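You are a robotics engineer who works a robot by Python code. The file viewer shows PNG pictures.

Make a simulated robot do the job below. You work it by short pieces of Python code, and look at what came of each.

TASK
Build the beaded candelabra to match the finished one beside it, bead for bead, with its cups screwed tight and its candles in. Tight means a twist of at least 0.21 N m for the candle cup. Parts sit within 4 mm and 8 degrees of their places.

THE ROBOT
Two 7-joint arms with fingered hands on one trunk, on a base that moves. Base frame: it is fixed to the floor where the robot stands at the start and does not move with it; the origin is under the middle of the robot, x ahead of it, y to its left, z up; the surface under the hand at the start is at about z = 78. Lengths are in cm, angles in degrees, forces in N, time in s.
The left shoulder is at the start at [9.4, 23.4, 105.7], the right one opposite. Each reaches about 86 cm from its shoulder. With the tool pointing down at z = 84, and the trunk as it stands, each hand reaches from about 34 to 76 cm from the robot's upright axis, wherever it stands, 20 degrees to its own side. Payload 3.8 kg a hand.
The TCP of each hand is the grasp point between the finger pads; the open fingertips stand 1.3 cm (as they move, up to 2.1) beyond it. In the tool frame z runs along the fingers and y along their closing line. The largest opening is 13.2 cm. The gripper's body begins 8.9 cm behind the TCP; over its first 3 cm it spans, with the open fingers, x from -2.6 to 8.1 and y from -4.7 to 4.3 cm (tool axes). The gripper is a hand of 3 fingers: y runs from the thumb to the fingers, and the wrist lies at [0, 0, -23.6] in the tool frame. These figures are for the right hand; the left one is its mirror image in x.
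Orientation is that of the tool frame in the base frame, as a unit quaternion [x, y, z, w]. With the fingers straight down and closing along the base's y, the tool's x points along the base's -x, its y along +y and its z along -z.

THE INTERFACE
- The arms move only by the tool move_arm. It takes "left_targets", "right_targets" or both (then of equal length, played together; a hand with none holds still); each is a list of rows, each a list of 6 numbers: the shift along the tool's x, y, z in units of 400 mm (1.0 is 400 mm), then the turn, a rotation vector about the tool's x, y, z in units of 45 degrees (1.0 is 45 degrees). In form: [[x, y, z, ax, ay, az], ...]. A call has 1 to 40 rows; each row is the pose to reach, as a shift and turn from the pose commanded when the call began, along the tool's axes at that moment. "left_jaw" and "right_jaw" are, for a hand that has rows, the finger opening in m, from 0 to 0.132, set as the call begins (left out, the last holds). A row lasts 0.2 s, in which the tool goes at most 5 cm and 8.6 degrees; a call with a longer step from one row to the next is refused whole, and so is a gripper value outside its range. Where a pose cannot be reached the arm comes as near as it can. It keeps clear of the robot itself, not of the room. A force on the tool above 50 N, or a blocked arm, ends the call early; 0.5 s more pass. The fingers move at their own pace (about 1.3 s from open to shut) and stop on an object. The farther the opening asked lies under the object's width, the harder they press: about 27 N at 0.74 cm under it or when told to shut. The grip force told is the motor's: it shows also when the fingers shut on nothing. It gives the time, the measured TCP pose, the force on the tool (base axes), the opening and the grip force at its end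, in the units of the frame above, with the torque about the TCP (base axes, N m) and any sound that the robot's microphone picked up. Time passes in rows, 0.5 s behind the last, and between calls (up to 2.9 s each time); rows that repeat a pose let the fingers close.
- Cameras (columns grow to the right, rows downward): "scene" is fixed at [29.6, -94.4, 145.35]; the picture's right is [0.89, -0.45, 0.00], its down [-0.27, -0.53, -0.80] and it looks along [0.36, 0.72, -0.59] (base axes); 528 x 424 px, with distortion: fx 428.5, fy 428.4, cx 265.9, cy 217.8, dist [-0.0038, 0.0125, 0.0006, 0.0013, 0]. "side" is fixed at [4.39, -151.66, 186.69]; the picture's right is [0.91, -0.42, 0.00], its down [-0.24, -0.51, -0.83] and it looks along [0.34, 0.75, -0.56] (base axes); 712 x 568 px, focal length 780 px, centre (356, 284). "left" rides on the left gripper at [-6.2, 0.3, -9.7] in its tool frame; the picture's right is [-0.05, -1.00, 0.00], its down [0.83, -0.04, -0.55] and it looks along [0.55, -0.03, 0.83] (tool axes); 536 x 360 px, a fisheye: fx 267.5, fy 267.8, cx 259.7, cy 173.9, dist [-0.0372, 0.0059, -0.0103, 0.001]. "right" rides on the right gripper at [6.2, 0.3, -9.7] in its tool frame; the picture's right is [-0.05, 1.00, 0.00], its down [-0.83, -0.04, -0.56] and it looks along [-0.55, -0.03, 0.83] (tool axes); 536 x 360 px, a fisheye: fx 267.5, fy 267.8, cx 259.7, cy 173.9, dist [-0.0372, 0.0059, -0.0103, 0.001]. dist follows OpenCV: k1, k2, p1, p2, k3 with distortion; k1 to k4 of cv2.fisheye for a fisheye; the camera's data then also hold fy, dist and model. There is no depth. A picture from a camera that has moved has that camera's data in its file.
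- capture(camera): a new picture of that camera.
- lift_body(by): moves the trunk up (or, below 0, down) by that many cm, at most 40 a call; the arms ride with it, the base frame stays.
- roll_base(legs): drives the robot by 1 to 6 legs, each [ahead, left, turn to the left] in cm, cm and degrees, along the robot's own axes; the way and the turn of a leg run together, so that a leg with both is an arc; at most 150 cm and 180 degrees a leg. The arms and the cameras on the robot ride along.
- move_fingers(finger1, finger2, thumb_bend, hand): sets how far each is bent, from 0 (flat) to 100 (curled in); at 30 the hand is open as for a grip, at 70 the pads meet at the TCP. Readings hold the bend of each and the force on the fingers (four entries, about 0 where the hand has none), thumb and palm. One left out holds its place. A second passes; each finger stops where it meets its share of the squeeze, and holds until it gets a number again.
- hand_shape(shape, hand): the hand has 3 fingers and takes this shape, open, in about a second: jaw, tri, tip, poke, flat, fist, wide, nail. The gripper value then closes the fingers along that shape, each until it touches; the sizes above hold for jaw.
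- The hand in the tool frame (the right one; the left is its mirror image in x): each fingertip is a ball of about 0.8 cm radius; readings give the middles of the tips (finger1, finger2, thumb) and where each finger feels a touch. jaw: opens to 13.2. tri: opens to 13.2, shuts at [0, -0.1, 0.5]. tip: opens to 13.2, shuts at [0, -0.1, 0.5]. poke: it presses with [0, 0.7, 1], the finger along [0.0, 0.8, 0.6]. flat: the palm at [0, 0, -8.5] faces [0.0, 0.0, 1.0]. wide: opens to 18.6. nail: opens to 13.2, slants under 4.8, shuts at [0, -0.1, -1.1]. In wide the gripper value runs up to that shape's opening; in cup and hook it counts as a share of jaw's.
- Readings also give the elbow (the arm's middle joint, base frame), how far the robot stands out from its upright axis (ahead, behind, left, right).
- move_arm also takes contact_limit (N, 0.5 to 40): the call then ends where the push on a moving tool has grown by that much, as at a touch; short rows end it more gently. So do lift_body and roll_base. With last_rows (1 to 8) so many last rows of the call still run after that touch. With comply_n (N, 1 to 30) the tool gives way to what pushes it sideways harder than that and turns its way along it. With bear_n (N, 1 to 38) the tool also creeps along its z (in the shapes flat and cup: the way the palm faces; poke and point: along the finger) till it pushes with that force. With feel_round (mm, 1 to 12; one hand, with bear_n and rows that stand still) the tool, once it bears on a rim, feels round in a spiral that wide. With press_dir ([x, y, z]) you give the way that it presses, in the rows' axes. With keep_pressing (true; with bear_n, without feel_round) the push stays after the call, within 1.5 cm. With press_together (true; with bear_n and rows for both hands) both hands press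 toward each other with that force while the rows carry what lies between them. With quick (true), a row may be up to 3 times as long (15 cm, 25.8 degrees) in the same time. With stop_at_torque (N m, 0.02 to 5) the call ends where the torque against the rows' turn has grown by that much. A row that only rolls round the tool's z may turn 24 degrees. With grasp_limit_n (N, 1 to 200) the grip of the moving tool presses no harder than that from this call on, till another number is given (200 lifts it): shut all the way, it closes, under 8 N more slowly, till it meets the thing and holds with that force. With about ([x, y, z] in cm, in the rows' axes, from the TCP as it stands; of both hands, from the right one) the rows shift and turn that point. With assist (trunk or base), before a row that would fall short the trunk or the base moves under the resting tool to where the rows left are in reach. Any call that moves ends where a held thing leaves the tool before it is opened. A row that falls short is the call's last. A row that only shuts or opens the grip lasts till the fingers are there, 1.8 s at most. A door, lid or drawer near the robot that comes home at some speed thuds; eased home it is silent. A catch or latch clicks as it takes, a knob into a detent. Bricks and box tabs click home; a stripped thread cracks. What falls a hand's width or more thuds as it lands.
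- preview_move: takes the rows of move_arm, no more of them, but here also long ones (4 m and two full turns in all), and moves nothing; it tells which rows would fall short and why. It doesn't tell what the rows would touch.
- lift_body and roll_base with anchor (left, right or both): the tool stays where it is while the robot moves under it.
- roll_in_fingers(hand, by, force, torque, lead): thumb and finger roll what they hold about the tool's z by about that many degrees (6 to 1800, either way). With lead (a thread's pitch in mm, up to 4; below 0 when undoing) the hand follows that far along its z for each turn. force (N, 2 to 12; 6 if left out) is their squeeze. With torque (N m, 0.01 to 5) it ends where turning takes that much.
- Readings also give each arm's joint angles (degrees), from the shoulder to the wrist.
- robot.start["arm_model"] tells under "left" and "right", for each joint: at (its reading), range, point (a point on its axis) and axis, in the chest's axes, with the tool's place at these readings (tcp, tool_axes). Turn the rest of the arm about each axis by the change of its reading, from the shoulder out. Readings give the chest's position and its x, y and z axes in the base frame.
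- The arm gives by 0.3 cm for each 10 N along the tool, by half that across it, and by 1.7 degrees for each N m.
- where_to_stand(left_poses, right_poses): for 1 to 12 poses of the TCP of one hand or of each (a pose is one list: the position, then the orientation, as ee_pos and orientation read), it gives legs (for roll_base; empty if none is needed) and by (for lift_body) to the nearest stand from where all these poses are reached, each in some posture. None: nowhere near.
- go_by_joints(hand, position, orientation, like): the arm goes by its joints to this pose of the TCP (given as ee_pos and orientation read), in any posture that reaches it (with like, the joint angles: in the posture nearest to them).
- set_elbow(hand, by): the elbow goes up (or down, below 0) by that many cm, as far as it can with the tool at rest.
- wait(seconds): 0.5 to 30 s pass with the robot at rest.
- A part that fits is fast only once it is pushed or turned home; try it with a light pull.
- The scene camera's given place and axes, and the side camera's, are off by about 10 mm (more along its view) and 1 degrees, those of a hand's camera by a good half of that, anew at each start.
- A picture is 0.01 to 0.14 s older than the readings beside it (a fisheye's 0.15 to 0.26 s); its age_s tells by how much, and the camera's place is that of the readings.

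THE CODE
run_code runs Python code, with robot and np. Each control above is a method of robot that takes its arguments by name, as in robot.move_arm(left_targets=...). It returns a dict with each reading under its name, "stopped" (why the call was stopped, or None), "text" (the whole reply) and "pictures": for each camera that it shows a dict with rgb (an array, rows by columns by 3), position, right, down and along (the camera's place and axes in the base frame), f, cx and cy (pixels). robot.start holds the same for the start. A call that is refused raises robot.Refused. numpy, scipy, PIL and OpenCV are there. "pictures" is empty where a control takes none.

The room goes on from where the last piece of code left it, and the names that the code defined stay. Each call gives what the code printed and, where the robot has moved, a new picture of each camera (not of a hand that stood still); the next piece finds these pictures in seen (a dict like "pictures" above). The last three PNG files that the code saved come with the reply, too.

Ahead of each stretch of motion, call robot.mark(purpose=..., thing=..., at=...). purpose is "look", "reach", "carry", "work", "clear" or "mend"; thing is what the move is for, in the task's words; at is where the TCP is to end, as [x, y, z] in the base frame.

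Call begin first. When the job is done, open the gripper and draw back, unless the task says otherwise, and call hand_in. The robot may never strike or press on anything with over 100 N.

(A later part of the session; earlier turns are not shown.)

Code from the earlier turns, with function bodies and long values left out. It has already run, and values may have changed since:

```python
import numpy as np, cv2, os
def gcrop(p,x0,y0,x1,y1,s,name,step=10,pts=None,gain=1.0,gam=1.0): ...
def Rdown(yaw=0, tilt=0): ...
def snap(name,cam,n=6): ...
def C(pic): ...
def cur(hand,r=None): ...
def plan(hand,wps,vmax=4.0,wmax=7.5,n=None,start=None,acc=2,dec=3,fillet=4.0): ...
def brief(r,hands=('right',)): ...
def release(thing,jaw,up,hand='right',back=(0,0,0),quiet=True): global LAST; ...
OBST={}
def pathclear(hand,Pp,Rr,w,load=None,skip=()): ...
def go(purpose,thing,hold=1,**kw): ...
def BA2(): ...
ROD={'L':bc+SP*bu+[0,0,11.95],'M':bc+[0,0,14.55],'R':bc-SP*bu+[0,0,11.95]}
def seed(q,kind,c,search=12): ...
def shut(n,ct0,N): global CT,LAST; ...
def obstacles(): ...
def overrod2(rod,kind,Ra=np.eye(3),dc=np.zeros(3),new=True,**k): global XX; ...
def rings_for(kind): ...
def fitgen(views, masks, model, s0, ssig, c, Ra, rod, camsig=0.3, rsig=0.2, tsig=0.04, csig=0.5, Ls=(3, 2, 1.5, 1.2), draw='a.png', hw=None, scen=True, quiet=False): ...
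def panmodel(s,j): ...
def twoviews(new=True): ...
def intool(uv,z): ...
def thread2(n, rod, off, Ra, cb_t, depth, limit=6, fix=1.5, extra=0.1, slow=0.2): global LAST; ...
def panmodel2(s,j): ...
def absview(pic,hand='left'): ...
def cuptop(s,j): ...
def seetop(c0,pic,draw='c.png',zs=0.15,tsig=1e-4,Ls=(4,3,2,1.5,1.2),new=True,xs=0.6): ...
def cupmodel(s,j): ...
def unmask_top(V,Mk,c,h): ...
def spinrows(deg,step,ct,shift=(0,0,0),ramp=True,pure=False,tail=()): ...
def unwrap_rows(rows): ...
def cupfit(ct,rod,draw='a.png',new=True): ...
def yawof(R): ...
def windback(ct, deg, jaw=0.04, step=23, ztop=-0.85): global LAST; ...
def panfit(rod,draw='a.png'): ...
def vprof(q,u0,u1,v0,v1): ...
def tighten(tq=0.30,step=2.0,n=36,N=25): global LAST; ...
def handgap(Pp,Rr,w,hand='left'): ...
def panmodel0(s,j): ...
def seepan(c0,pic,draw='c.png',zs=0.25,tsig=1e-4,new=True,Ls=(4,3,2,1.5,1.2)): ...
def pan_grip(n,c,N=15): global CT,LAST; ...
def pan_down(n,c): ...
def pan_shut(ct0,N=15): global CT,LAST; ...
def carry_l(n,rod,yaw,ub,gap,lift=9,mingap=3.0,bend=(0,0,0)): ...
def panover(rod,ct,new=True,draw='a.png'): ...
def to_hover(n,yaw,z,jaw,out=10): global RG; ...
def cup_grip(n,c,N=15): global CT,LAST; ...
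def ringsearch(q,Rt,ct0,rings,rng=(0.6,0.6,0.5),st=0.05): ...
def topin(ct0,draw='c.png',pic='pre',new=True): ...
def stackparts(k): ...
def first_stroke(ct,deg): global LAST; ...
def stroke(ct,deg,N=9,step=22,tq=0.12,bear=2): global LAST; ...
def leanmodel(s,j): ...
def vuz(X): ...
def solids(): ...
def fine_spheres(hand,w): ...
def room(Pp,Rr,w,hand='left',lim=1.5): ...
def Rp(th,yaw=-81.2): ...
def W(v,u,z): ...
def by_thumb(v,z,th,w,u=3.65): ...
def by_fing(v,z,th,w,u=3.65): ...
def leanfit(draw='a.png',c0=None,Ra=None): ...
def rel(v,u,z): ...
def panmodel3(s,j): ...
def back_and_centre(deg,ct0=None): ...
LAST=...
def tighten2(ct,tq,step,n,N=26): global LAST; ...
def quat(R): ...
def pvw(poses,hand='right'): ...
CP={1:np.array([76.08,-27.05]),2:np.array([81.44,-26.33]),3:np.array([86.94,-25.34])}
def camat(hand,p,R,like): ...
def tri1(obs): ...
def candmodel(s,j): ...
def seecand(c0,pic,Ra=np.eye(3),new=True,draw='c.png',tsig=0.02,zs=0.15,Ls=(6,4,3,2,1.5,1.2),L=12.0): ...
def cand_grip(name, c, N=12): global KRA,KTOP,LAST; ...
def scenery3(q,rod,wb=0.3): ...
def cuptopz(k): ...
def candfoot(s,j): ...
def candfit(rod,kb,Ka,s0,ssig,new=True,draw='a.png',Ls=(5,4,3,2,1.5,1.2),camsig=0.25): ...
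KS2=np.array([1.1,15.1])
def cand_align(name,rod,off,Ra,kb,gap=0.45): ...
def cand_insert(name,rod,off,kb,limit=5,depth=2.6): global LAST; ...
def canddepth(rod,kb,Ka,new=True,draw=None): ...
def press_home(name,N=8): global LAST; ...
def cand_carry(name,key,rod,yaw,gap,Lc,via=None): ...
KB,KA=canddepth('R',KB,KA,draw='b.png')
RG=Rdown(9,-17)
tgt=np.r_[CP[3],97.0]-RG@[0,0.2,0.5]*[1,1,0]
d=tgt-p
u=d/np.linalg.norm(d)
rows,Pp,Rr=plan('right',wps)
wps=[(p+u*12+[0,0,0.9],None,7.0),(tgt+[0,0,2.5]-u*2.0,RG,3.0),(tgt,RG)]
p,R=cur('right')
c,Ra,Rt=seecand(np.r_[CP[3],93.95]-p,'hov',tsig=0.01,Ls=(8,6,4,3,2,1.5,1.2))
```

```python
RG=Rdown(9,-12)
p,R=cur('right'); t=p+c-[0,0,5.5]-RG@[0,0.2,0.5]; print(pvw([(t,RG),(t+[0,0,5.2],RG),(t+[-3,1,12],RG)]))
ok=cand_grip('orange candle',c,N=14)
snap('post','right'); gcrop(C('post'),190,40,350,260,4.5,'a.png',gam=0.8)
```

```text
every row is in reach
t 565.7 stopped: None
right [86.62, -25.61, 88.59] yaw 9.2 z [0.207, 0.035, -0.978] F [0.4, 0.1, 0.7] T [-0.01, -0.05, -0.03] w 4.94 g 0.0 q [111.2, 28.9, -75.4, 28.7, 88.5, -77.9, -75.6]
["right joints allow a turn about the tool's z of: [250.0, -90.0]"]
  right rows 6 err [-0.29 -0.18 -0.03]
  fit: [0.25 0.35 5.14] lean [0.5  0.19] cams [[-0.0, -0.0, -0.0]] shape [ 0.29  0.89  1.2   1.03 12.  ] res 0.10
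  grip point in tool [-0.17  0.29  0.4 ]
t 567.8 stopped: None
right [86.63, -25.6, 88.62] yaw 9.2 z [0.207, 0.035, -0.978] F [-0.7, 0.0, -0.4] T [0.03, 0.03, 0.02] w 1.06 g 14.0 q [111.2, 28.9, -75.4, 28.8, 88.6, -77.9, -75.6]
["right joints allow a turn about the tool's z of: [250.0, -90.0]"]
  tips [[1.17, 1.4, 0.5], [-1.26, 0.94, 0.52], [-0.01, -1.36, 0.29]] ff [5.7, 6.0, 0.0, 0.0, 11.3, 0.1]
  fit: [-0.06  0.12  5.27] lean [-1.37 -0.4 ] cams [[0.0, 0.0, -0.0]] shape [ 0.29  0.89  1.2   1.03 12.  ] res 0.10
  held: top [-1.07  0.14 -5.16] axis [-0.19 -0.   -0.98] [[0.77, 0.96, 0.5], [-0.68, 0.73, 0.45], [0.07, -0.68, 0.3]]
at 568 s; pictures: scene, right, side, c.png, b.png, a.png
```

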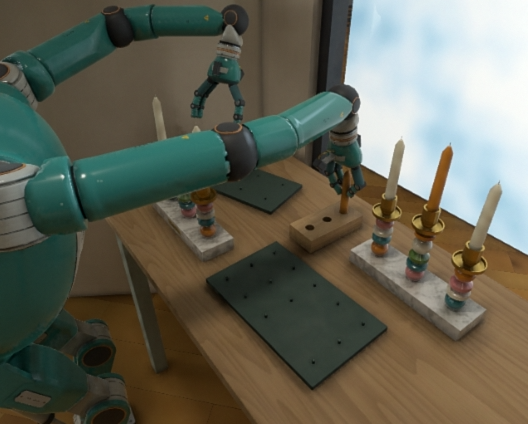

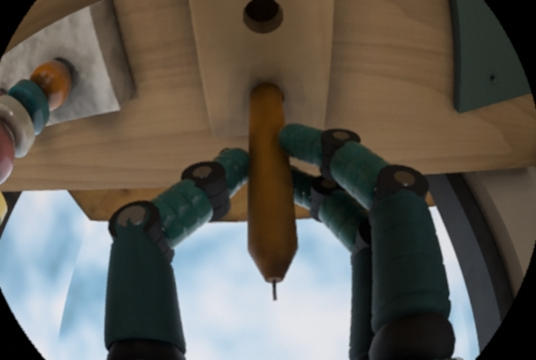

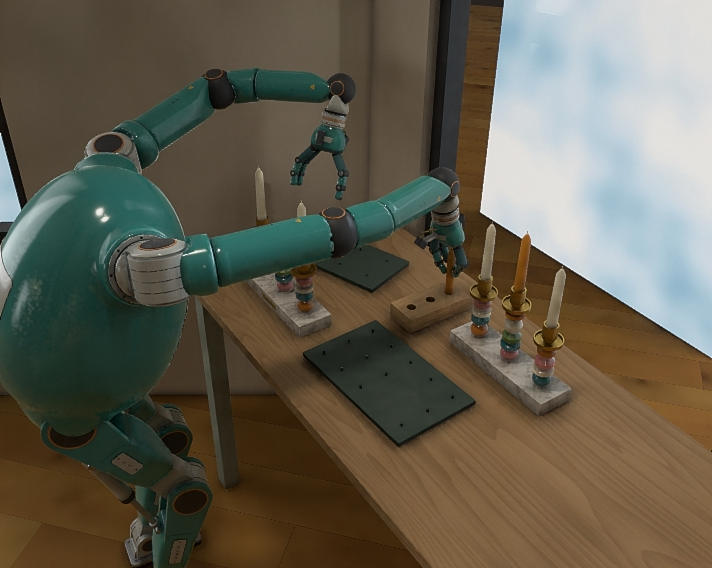

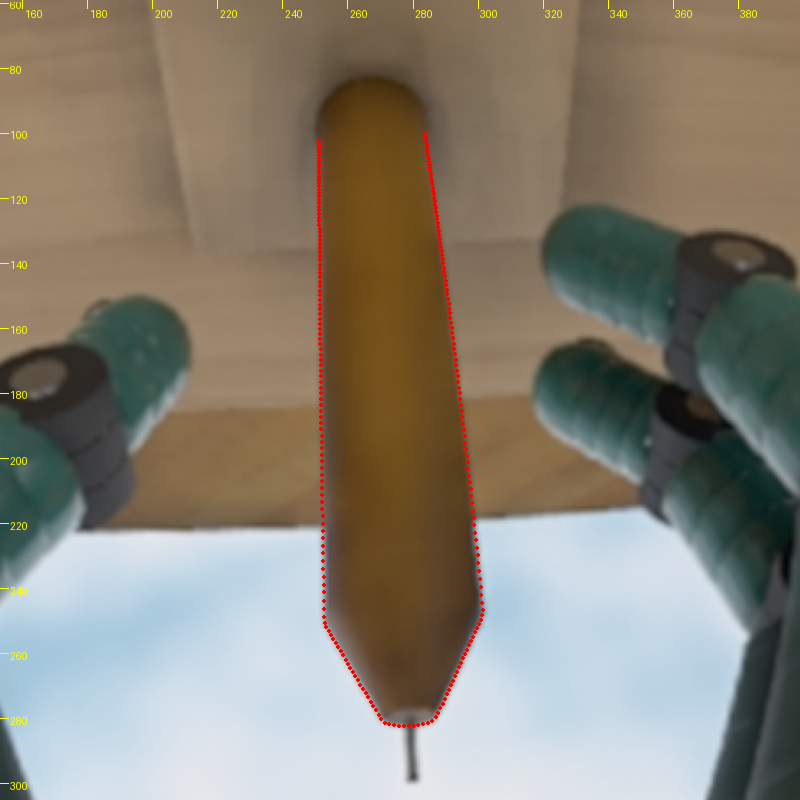

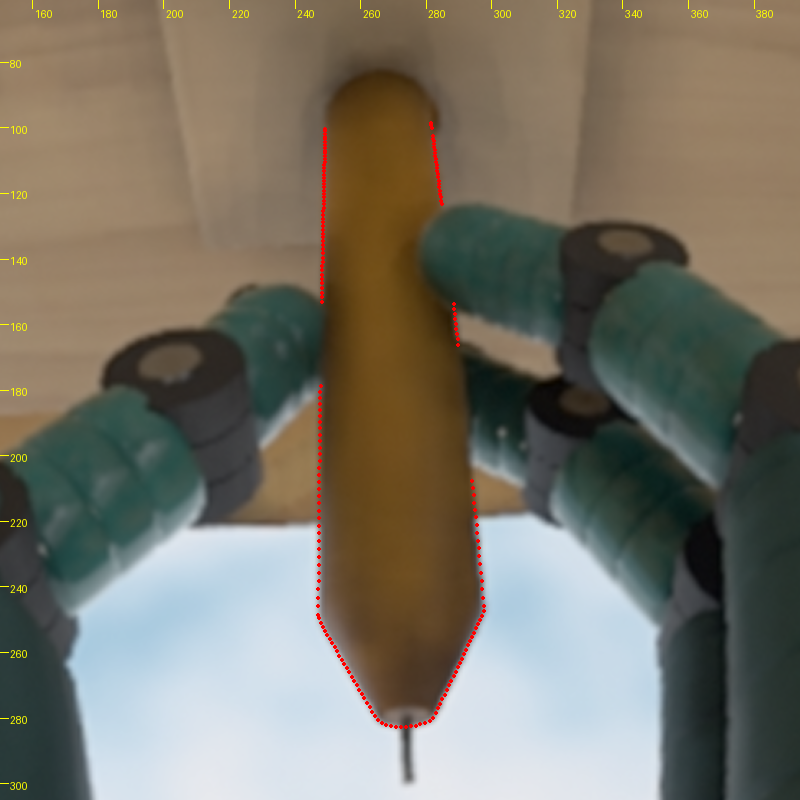

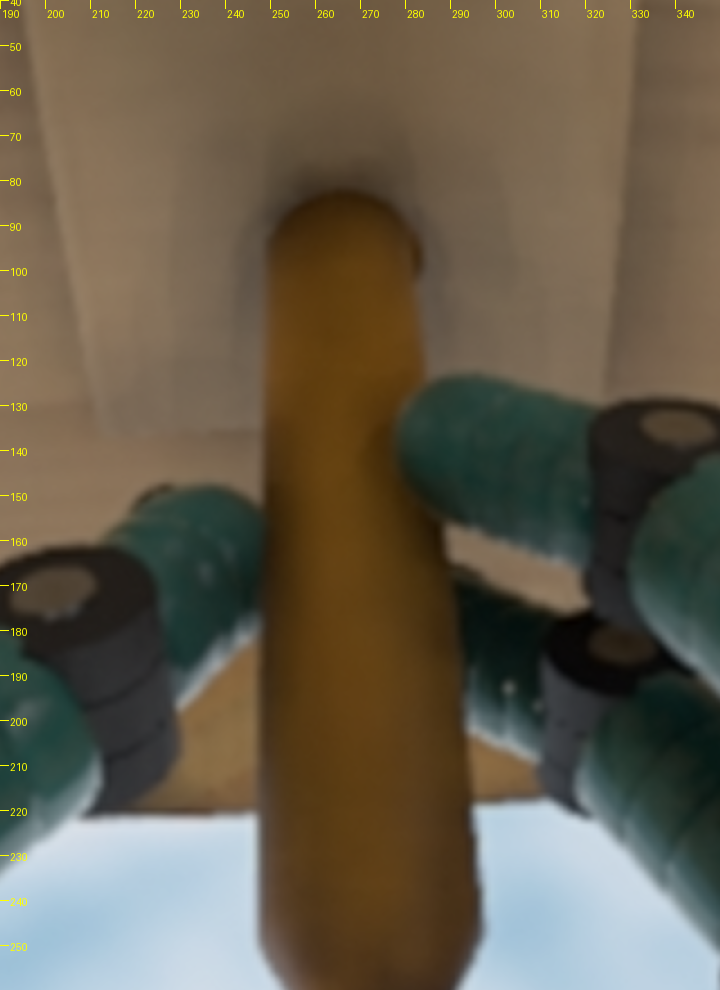

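```python
print(KTOP,KRA,KS2,cuptopz)
print(OBST)
print(cur('right'))
```

```text
[-1.07  0.14 -5.16] [[-0.97 -0.16 -0.19]
 [-0.16  0.99 -0.  ]
 [ 0.18  0.03 -0.98]] [ 1.1 15.1] <function cuptopz at 0x7f7b20ce1940>
{'candle3': (array([ 86.69, -25.28]), 1.1, 94.8), 'mc1': (array([ 85.02, -41.09]), 3.0, np.float64(110.28810176353454)), 'mc2': (array([ 86.11, -50.83]), 3.0, np.float64(113.08076361220704)), 'mc3': (array([ 87.79, -60.01]), 3.0, np.float64(110.28774406277391)), 'candleL': (array([50.74,  1.22]), 1.0, 109.9), 'candleR': (array([ 53.68, -17.62]), 1.0, 109.9)}
(array([ 86.63, -25.6 ,  88.62]), array([[-0.97, -0.16,  0.21],
       [-0.16,  0.99,  0.03],
       [-0.21,  0.  , -0.98]]))
at 568 s; pictures: none, as the robot has not moved
```

```python
kb,Ka=cand_carry('orange candle','candle3','M',30,1.3,15.1,via=(64,-8.5))
off,Ra,KB,KA,s,x=candfit('M',kb,Ka,KS2,[1e-4,1e-4],Ls=(7,5,4,3,2,1.5,1.2))
print(np.degrees(Ra[:2,2]))
```

```text
gap to left hand 8.1 9.6
  room right {'cupM': (1.1, 16)}
t 572.0 stopped: None
right [52.42, -8.18, 110.07] yaw 29.6 z [0.174, 0.104, -0.979] F [-0.5, 0.5, -0.9] T [-0.01, -0.01, 0.03] w 1.03 g 14.1 q [135.5, 43.2, -66.5, 105.2, 109.2, -93.8, -24.3]
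["right joints allow a turn about the tool's z of: [210.0, -150.0]"]
  right rows 18 err [ 0.22  0.19 -0.06]
   [[1.17, 1.4, 0.5], [-1.26, 0.94, 0.52], [-0.01, -1.36, 0.29]] [6.2, 6.7, 0.1, 0.0, 11.4, 0.0]
  fit: [0.64 0.19 4.25] lean [-2.56  0.16] cams [[0.04, -0.04, -0.33], [0.12, 0.01, 0.09]] shape [ 1.1 15.1] res 0.18
  foot from cup top [0.64 0.19 1.  ] in tool [ 1.55 -0.05  9.62] top in tool [-0.96  0.38 -5.26]
[-2.56  0.16]
at 572 s; pictures: scene, right, side, a.png
```

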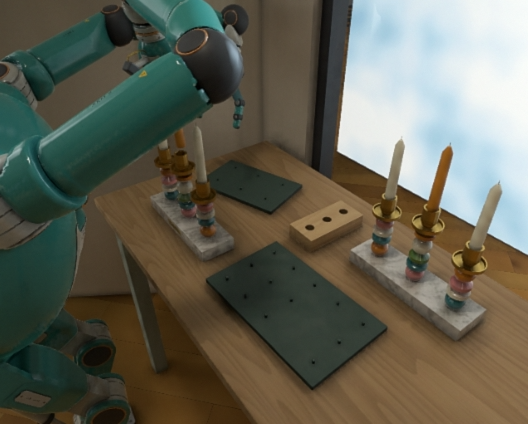

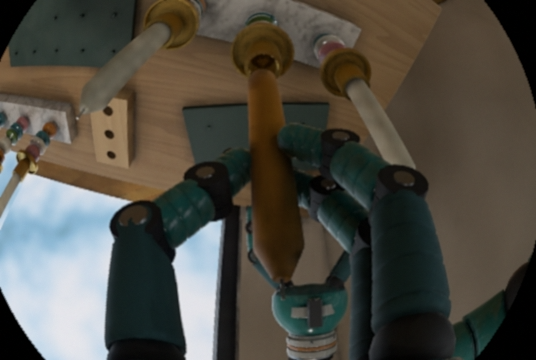

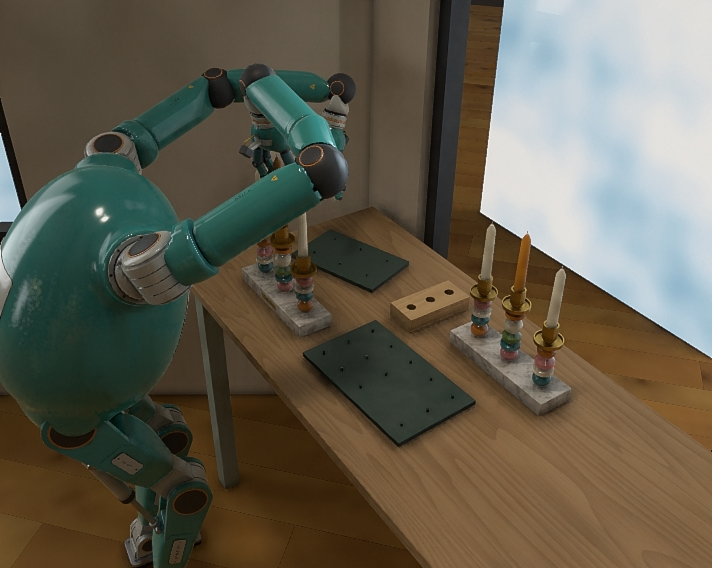

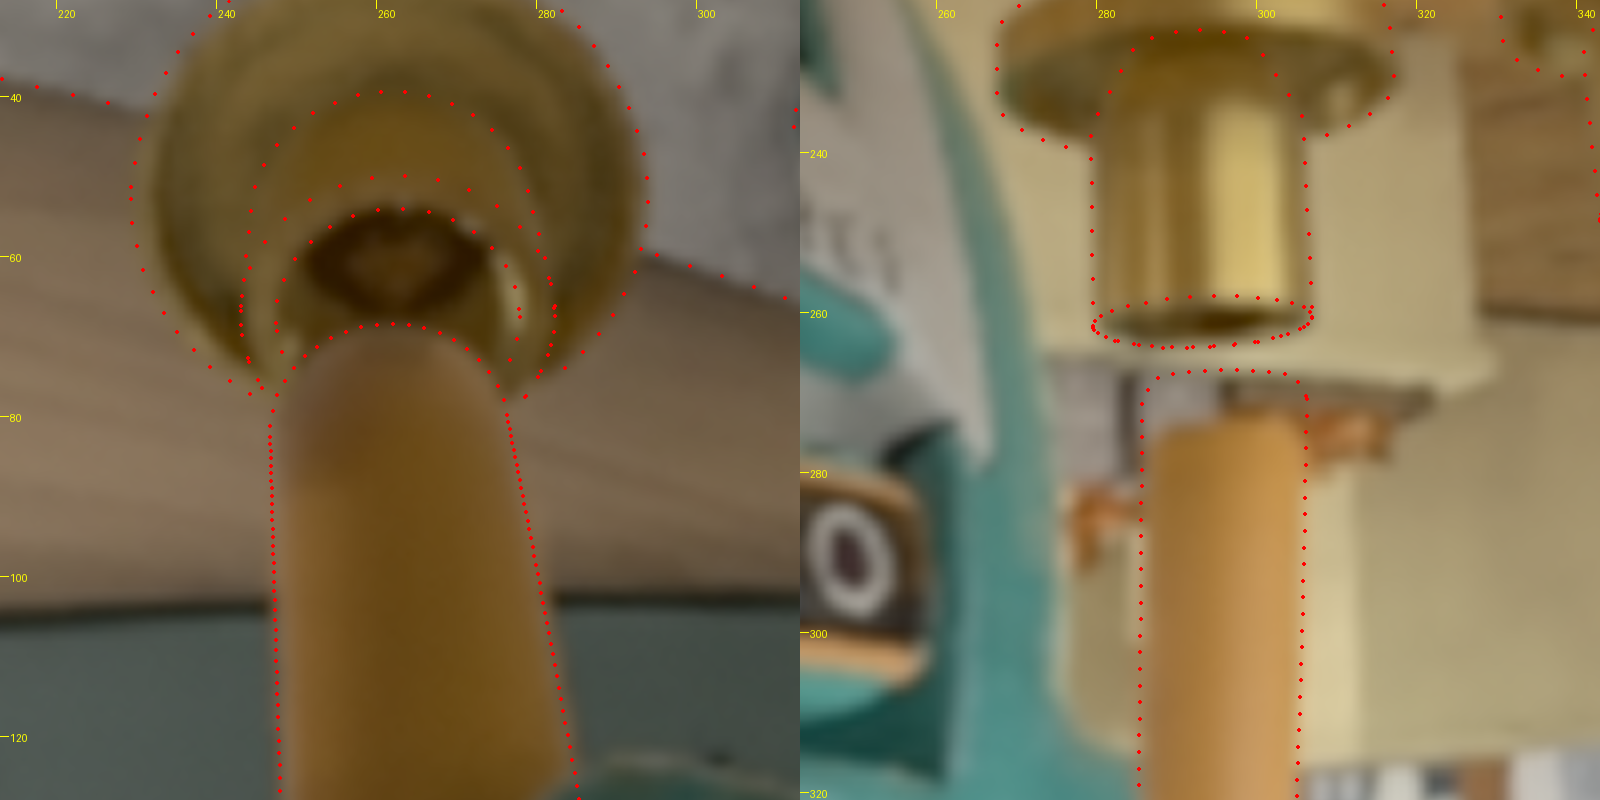

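```python
kb0=KB-0.0; p,R=cur('right')
off,Ra,KB,KA,s,x=candfit('M',KB+0.55*KA[:,2]+R.T@np.array([-0.2,-0.1,0]),KA,KS2,[1e-4,1e-4],new=False,Ls=(2,1.5,1.2,1.2))
print(np.degrees(Ra[:2,2]))
```

```text
fit: [0.42 0.05 4.94] lean [-1.63  0.91] cams [[-0.03, -0.06, -0.06], [0.14, 0.04, 0.12]] shape [ 1.1 15.1] res 0.18
  foot from cup top [0.42 0.05 1.69] in tool [ 1.65 -0.07  9.18] top in tool [-1.17  0.4  -5.65]
[-1.63  0.91]
at 572 s; pictures: a.png
```

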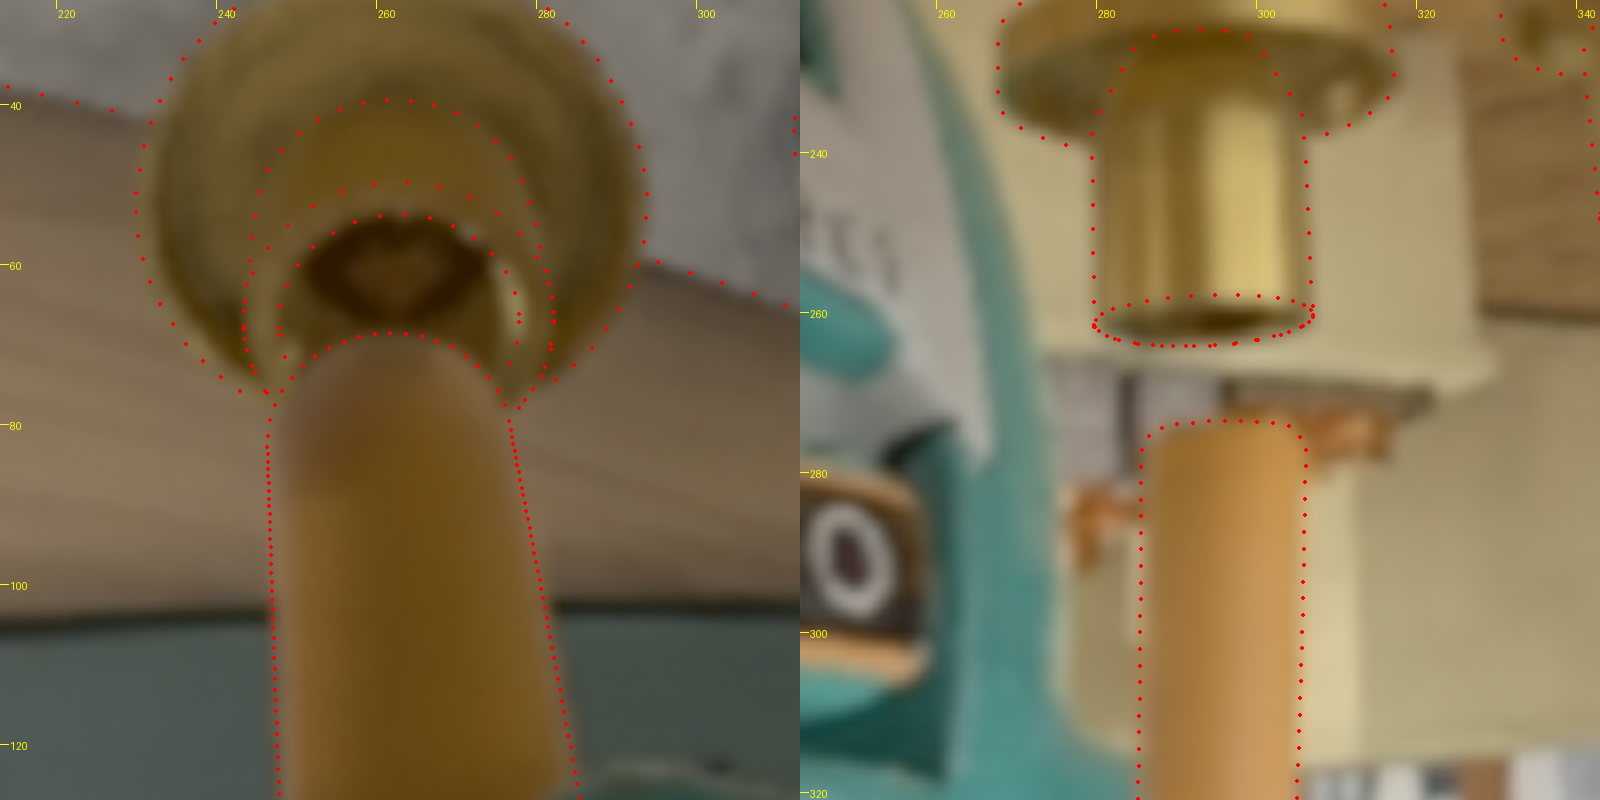

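```python
KB1,KA1,x1=KB.copy(),KA.copy(),x.copy()
cand_align('orange candle','M',off,Ra,KB,gap=0.5)
off,Ra,KB,KA,s,x=candfit('M',KB1+cur('right')[1].T@x1[5:8],KA1,KS2,[1e-4,1e-4],Ls=(2,1.5,1.2,1.2))
p,R=cur('right'); print('pred',p+R@KB1+x[5:8]-np.r_[ROD['M'][:2],cuptopz('M')])
```

```text
t 572.9 stopped: None
right [52.25, -8.27, 108.95] yaw 29.7 z [0.148, 0.117, -0.982] F [0.6, 0.9, 0.1] T [-0.03, -0.04, 0.03] w 1.03 g 14.2 q [133.7, 43.7, -66.4, 106.2, 109.2, -92.6, -24.2]
["right joints allow a turn about the tool's z of: [210.0, -150.0]"]
  right rows 3 err [-0.02  0.11  0.07]
  fit: [0.11 0.13 3.72] lean [-0.19 -0.02] cams [[0.04, -0.07, 0.03], [0.08, -0.02, 0.05]] shape [ 1.1 15.1] res 0.17
  foot from cup top [0.11 0.13 0.47] in tool [ 1.62 -0.06  9.37] top in tool [-1.15  0.4  -5.46]
pred [0.07 0.08 0.65]
at 573 s; pictures: scene, right, side, a.png
```

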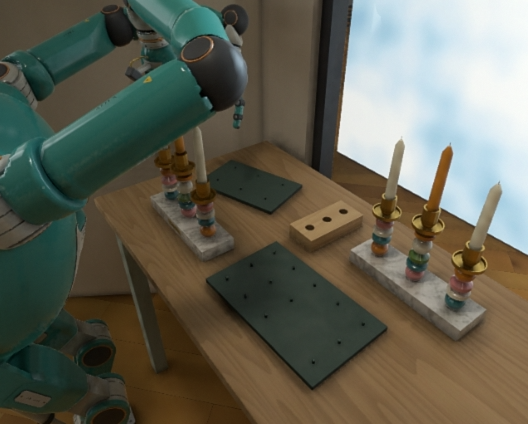

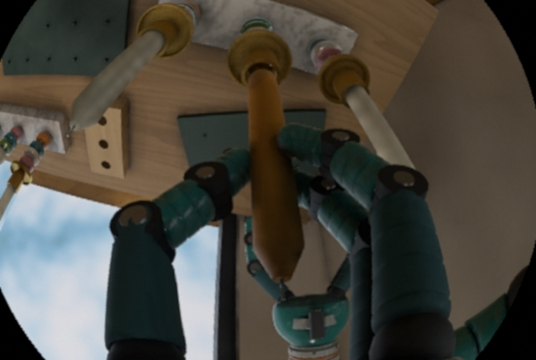

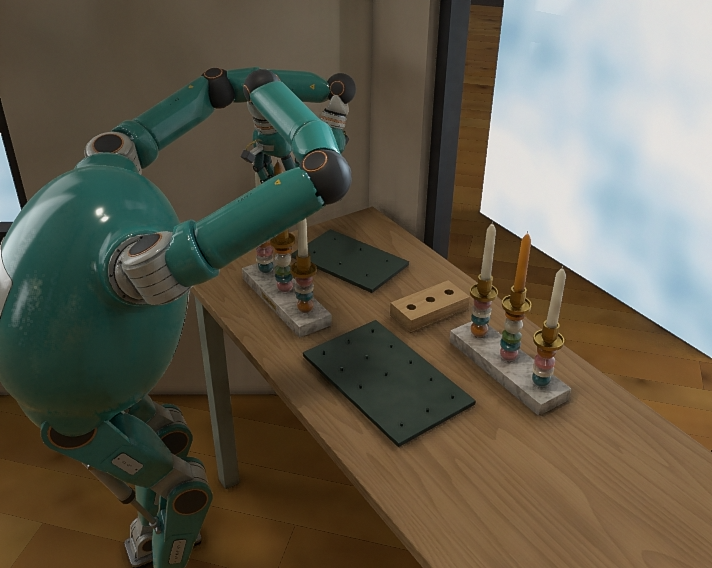

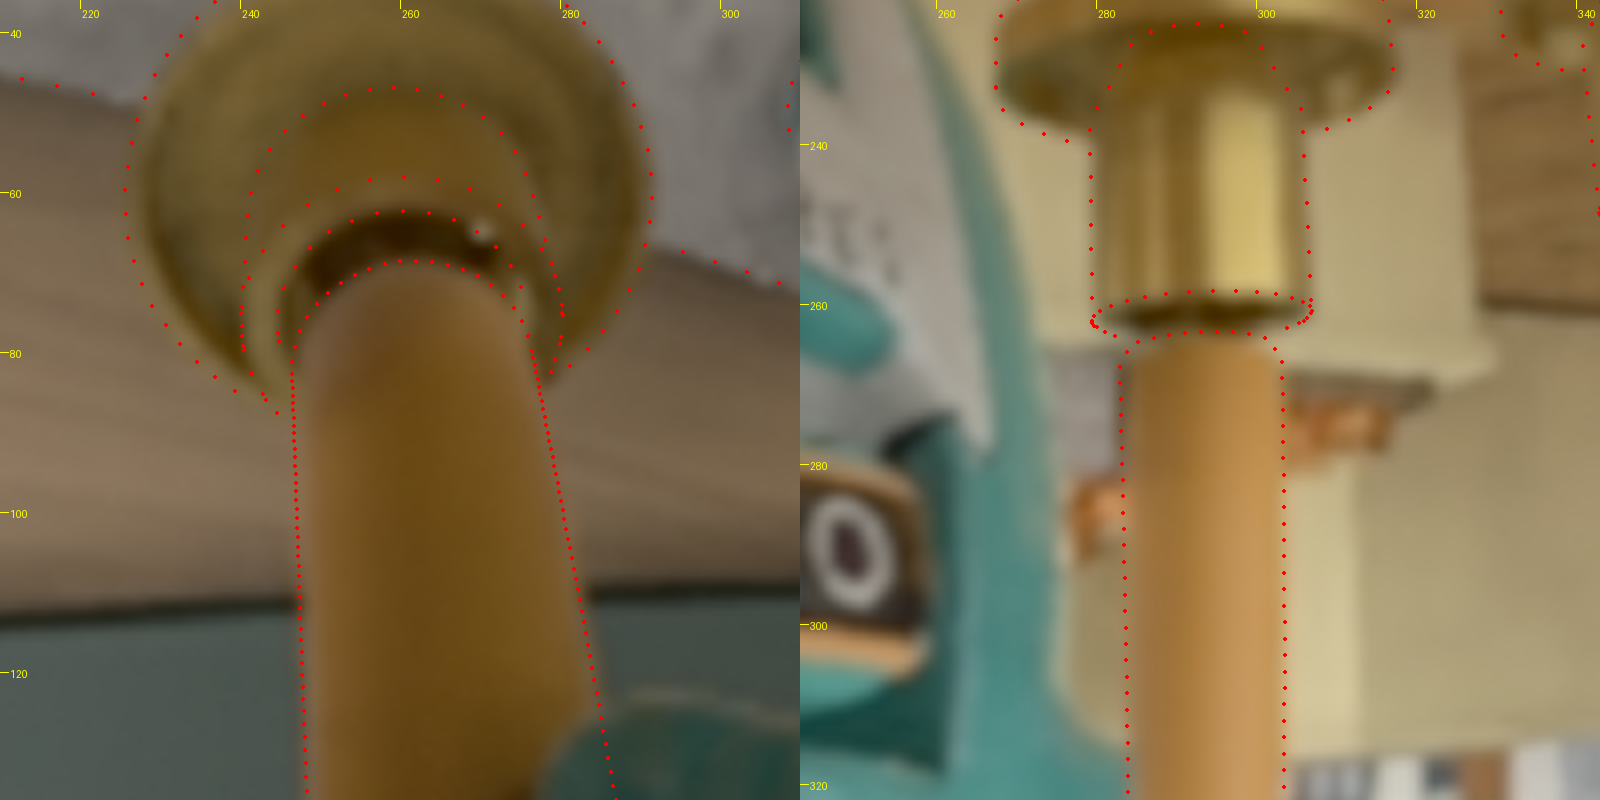

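```python
cand_insert('orange candle','M',np.array([0.09,0.11,0.55]),KB,limit=6,depth=2.62)
b,a=canddepth('M',KB,KA)
```

```text
t 576.2 stopped: stopped in row 13 (right hand): the force on the tool changed by as much as was asked; the commanded pose now lies on the row's line, as far along as the tool got
right [52.19, -8.39, 106.15] yaw 29.7 z [0.148, 0.117, -0.982] F [-0.1, 0.6, 1.9] T [0.02, -0.03, -0.01] w 1.08 g 14.1 q [130.9, 43.8, -67.4, 109.5, 106.4, -90.5, -22.5]
["right joints allow a turn about the tool's z of: [210.0, -150.0]", "stopped in row 13 (right hand): the force on the tool changed by as much as was asked; the commanded pose now lies on the row's line, as far along as the tool got"]
  went down 2.80 of 3.17 [[1.12, 1.3, 0.33], [-1.26, 0.94, 0.52], [-0.01, -1.36, 0.29]] [7.7, 6.9, 0.1, 0.0, 13.0, 0.1]
  foot from cup top [-0.02 -0.06 -2.49] lean [-0.46 -0.3 ] top above marble 30.41 foot in tool [ 1.7  -0.05  9.61]
at 576 s; pictures: scene, right, side
```

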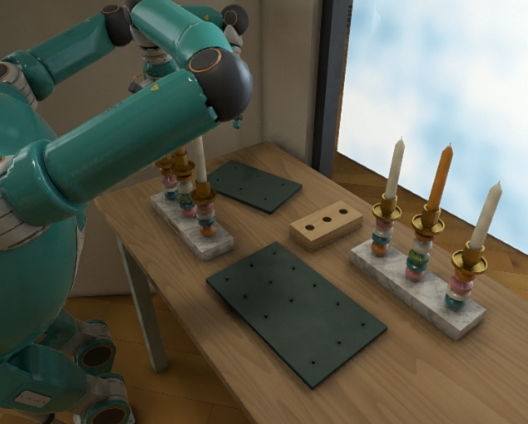

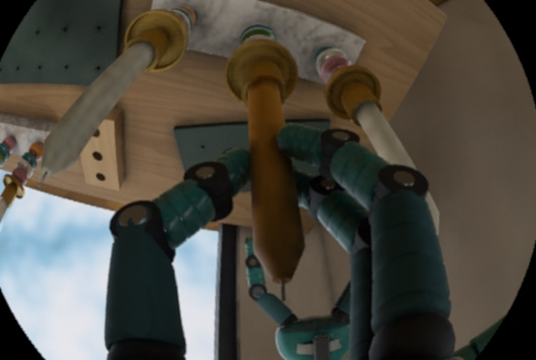

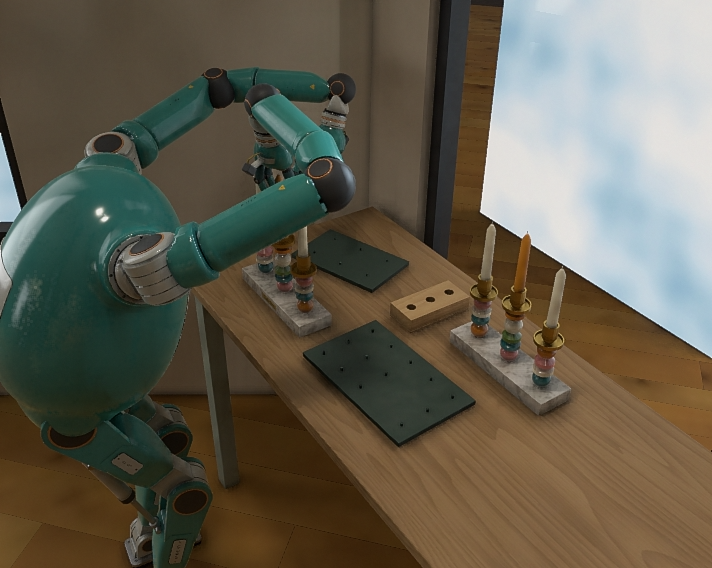

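```python
press_home('orange candle',N=9)
b,a=canddepth('M',KB,KA)
print(LAST['text'][-900:])
```

```text
t 577.2 stopped: None
right [52.23, -8.37, 106.16] yaw 29.6 z [0.152, 0.12, -0.981] F [0.5, 0.0, 8.0] T [-0.02, 0.01, -0.01] w 1.07 g 19.5 q [130.8, 43.8, -67.4, 109.7, 106.1, -90.3, -22.4]
["right joints allow a turn about the tool's z of: [210.0, -150.0]"]
  sank -0.01 [0.76, -0.03, 6.54] [[1.12, 1.3, 0.33], [-1.25, 0.95, 0.58], [-0.01, -1.36, 0.29]] [10.5, 10.2, 0.0, 0.1, 18.6, 0.1]
  foot from cup top [ 0.02 -0.01 -2.45] lean [-0.84 -0.56] top above marble 30.45 foot in tool [ 1.67 -0.07  9.53]
e_pos: [52.23, -8.37, 106.16]
right_orientation: [-0.253, 0.963, 0.039, 0.089]
right_force: [0.5, 0.0, 8.0]
right_mean force: [0.76, -0.03, 6.54]
right_torque: [-0.02, 0.01, -0.01]
right_width: 1.07
right_gripper_force: 19.5
right_shape: jaw
right_bend: [67.0, 69.0, 67.0]
right_finger forces: [10.5, 10.2, 0.0, 0.1, 18.6, 0.1]
right_fingertips: [[1.12, 1.3, 0.33], [-1.25, 0.95, 0.58], [-0.01, -1.36, 0.29]]
right_touch: [[0.8, 0.87, 0.5], [-0.8, 0.69, 0.41], [0.13, -0.74, 0.28]]
right_joint angles: [130.8, 43.8, -67.4, 109.7, 106.1, -90.3, -22.4]
right_elbow: [49.87, -40.92, 125.11]
right joints allow a turn about the tool's z of: [210.0, -150.0]
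trunk travel left (down, up): [-40.5, 7.6]
robot x, y, heading: [12.9, -11.67, -0.4]
stands out: [67.1, 28.0, 44.9, 34.4]
chest position: [16.29, -11.73, 110.66]
chest axes: [[0.92, -0.0065, -0.3918], [0.0071, 1.0, 0.0], [0.3918, -0.0028, 0.9201]]
at 577 s; pictures: scene, side
```

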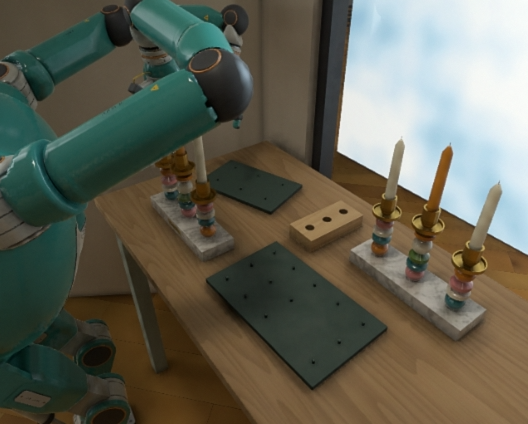

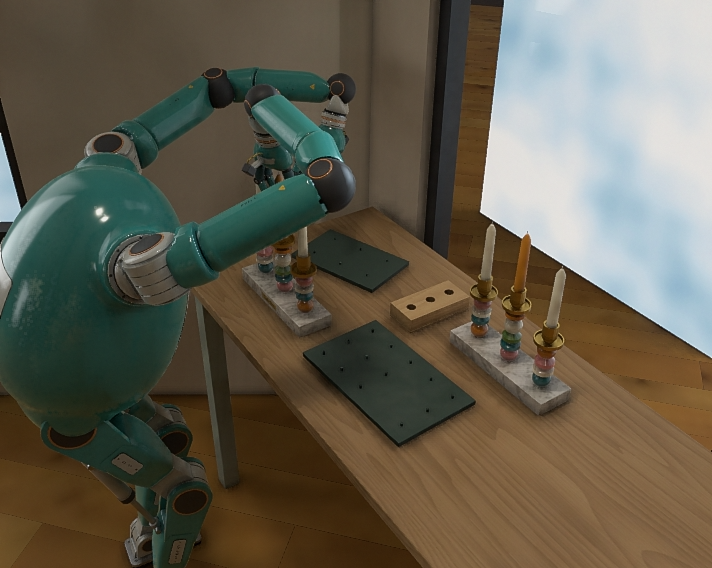

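```python
p,R=cur('right')
wps=[(p+[0,0,9.3],R,1.5),(np.array([55,-22,116.0]),None,6.0),(np.array([60,-34,111.0]),Rdown(10,0))]
rows,Pp,Rr=plan('right',wps,3.6,acc=2,dec=1)
print(len(rows)); print(np.round(Pp,1))
print(robot.preview_move(right_targets=rows)['text'][:600])
```

```text
12
[[ 52.2  -8.4 107.3]
 [ 52.2  -8.4 109.6]
 [ 52.2  -8.4 113.1]
 [ 52.6 -10.  115.5]
 [ 53.2 -13.4 115.7]
 [ 53.9 -16.8 115.8]
 [ 54.8 -20.1 115.6]
 [ 55.7 -23.4 115.1]
 [ 56.9 -26.5 114.1]
 [ 58.1 -29.5 112.9]
 [ 59.4 -32.5 111.6]
 [ 60.  -34.  111. ]]
every row is in reach
right fingertips at the last pose, as now bent (base frame): [[58.7, -33.0, 110.2], [61.1, -32.9, 110.1], [60.3, -35.3, 110.3]]
at 577 s; pictures: scene, side
```

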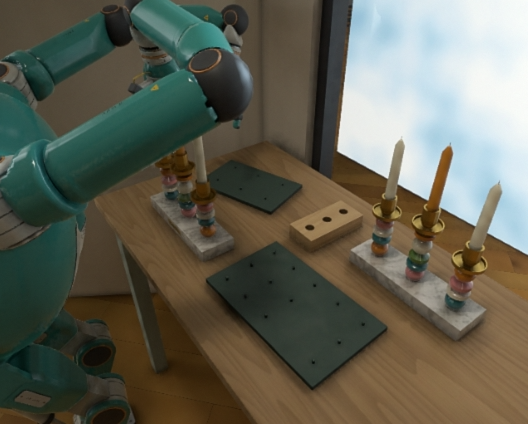

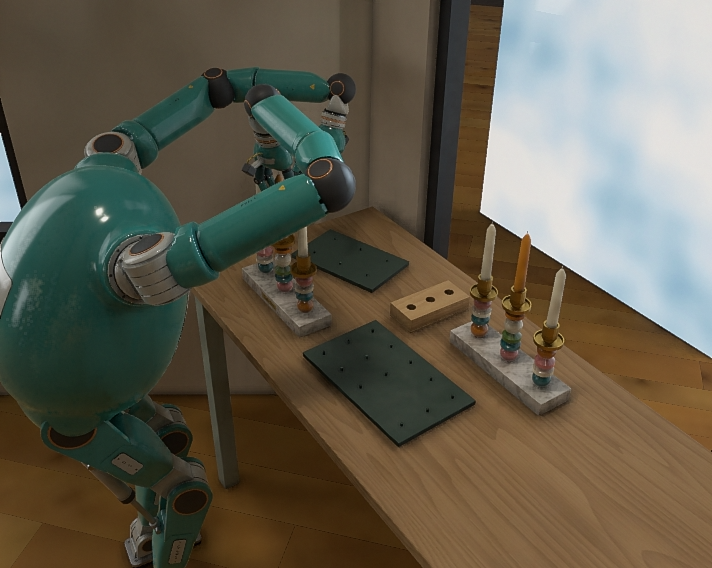

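```python
OBST['candleM']=(np.array(ROD['M'][:2]),1.0,112.5)
p,R=cur('right')
wps=[(p+[0,0,10.8],R,2.0),(np.array([55,-22,117.0]),None,6.0),(np.array([60,-35,112.0]),Rdown(10,0))]
rows,Pp,Rr=plan('right',wps,3.5,acc=2,dec=1)
print(pathclear('right',Pp,Rr,5.0))
t=robot.preview_move(right_targets=rows)['text']; print(t[:200])
assert 'every row' in t
robot.mark(purpose='clear',thing='orange candle',at=[60,-35,112])
LAST=robot.move_arm(right_targets=[[0]*6]*2+rows,right_jaw=0.055); brief(LAST)
print([l for l in LAST['text'].split('\n') if 'sound' in l.lower() or 'hear' in l.lower()])
```

```text
{'candleR': (1.9, 0), 'candleM': (1.6, 2)}
every row is in reach
right fingertips at the last pose, as now bent (base frame): [[58.6, -34.0, 111.2], [61.1, -33.9, 111.1], [60.3, -36.3, 111.3]]
t 582.6 stopped: None
right [60.14, -35.06, 111.65] yaw 10.1 z [-0.002, -0.0, -1.0] F [-0.7, 0.4, -0.2] T [-0.03, 0.03, 0.0] w 5.42 g 0.0 q [130.1, 75.6, -73.4, 96.5, 115.3, -107.5, -46.0]
["right joints allow a turn about the tool's z of: [230.0, -130.0]"]
[]
at 583 s; pictures: scene, right, side
```

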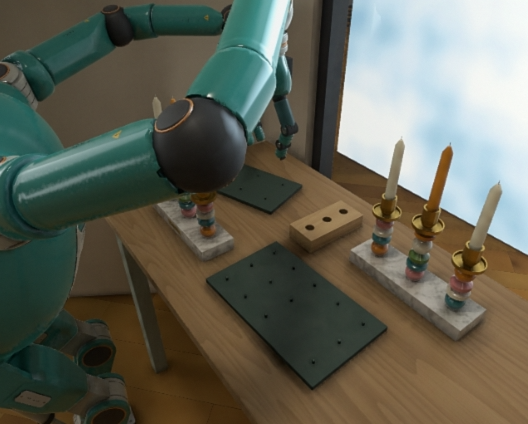

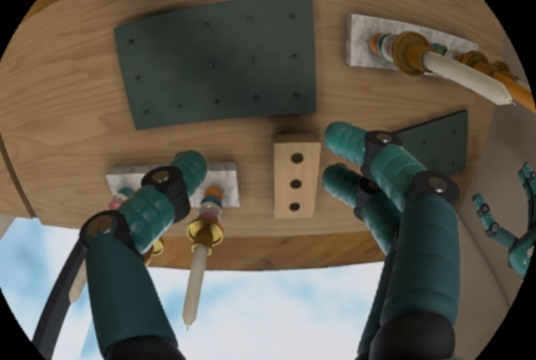

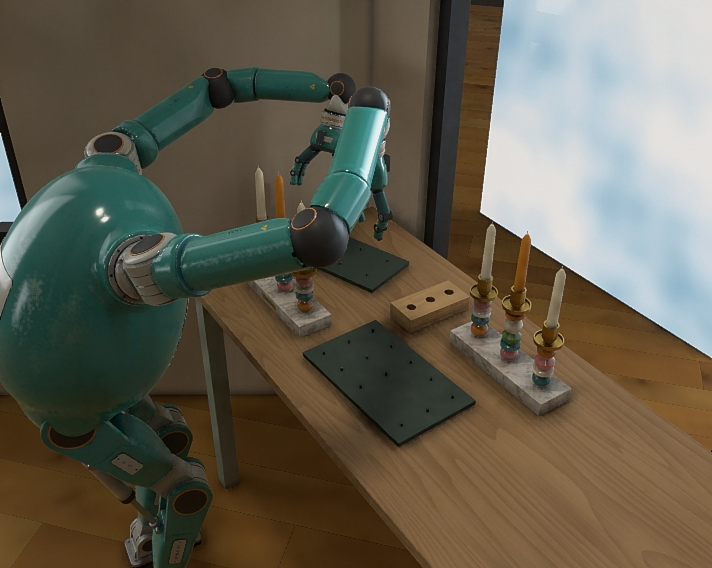

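```python
from PIL import Image
l=robot.capture(camera='left')['pictures']['left']['rgb']
Image.fromarray(l).rotate(180).resize((1608,1080),Image.LANCZOS).save('a.png')
sd=seen['side']['rgb']
Image.fromarray(np.hstack([np.array(Image.fromarray(sd[150:350,220:360]).resize((700,1000),Image.LANCZOS)),np.array(Image.fromarray(sd[215:415,440:580]).resize((700,1000),Image.LANCZOS))])).save('b.png')
```

```text
at 583 s; pictures: a.png, b.png
```

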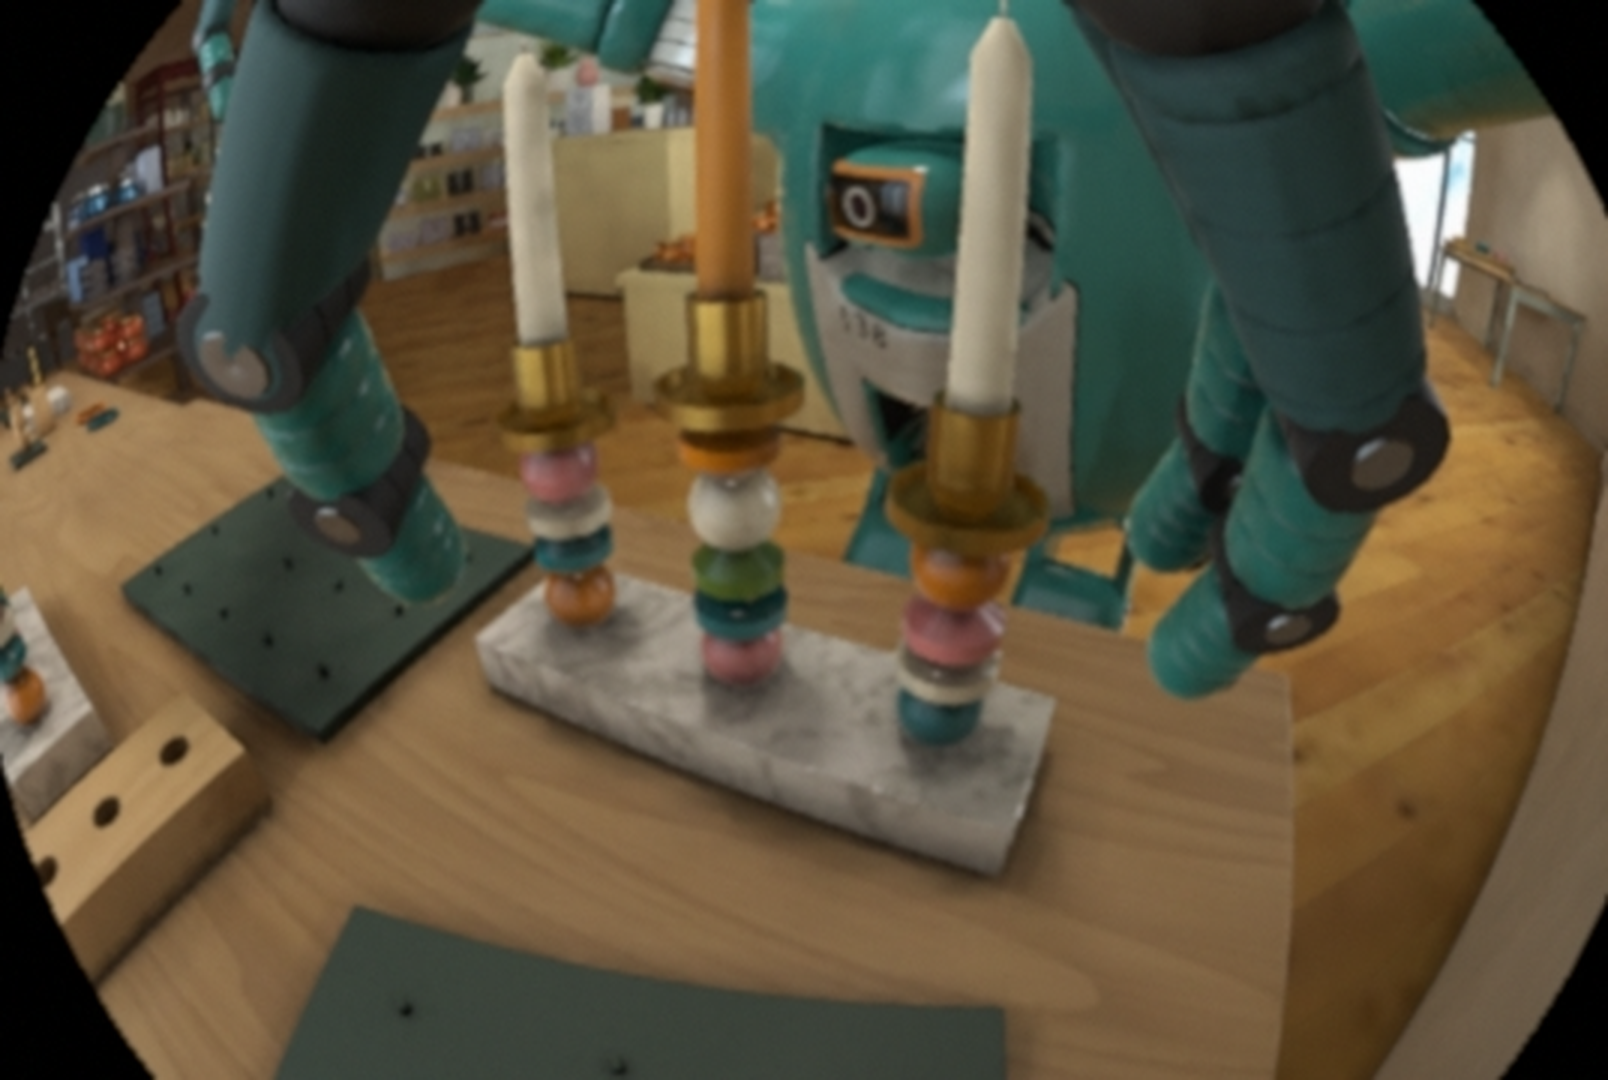

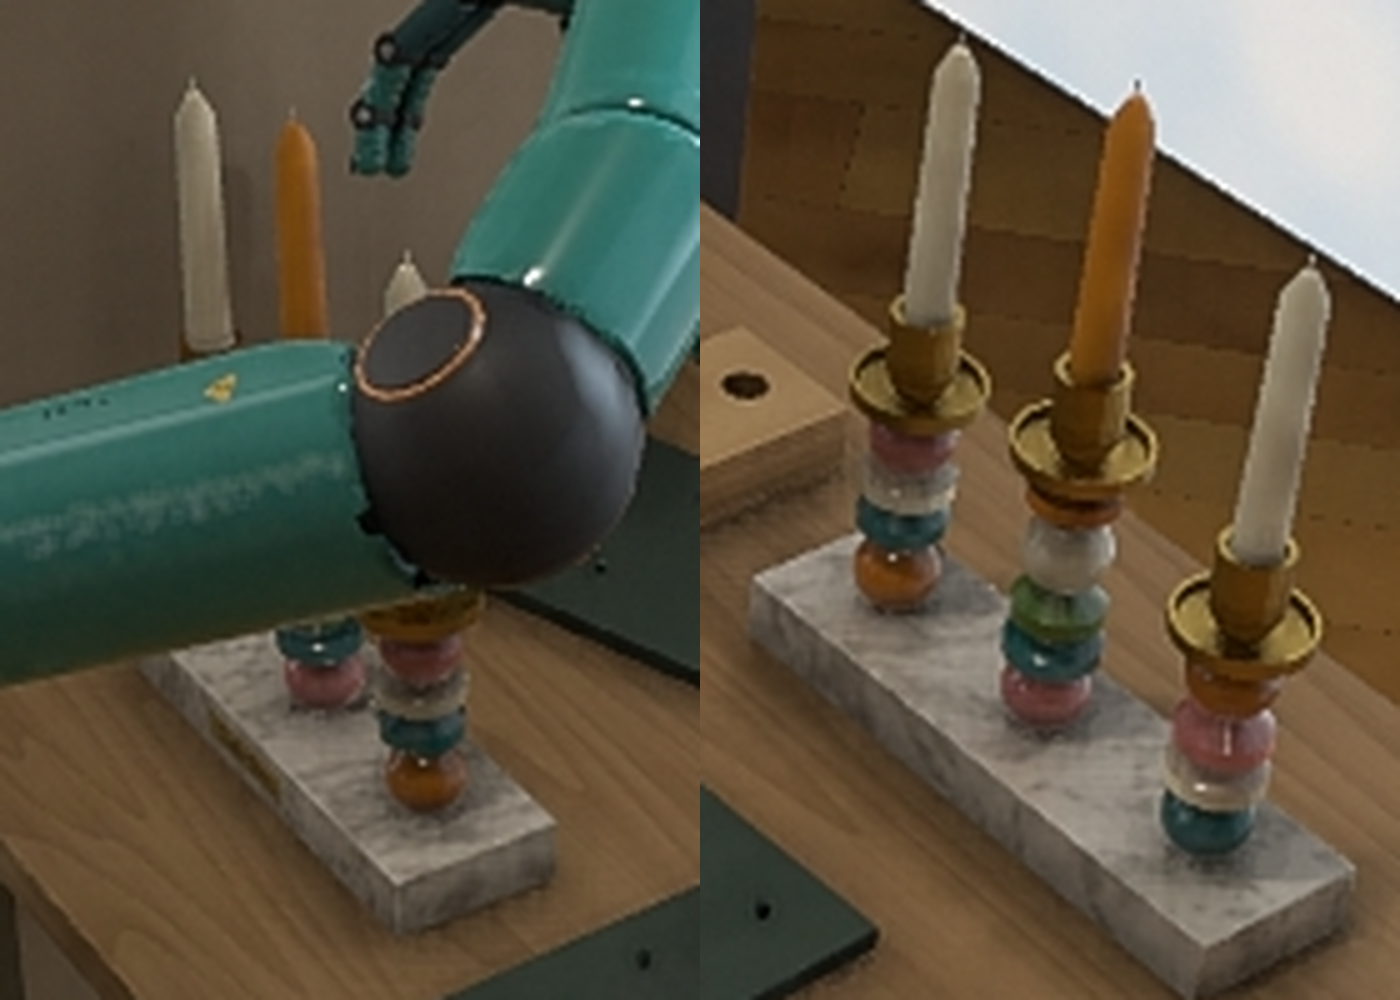

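Request:
hand_in()

```text
Handed in.
```

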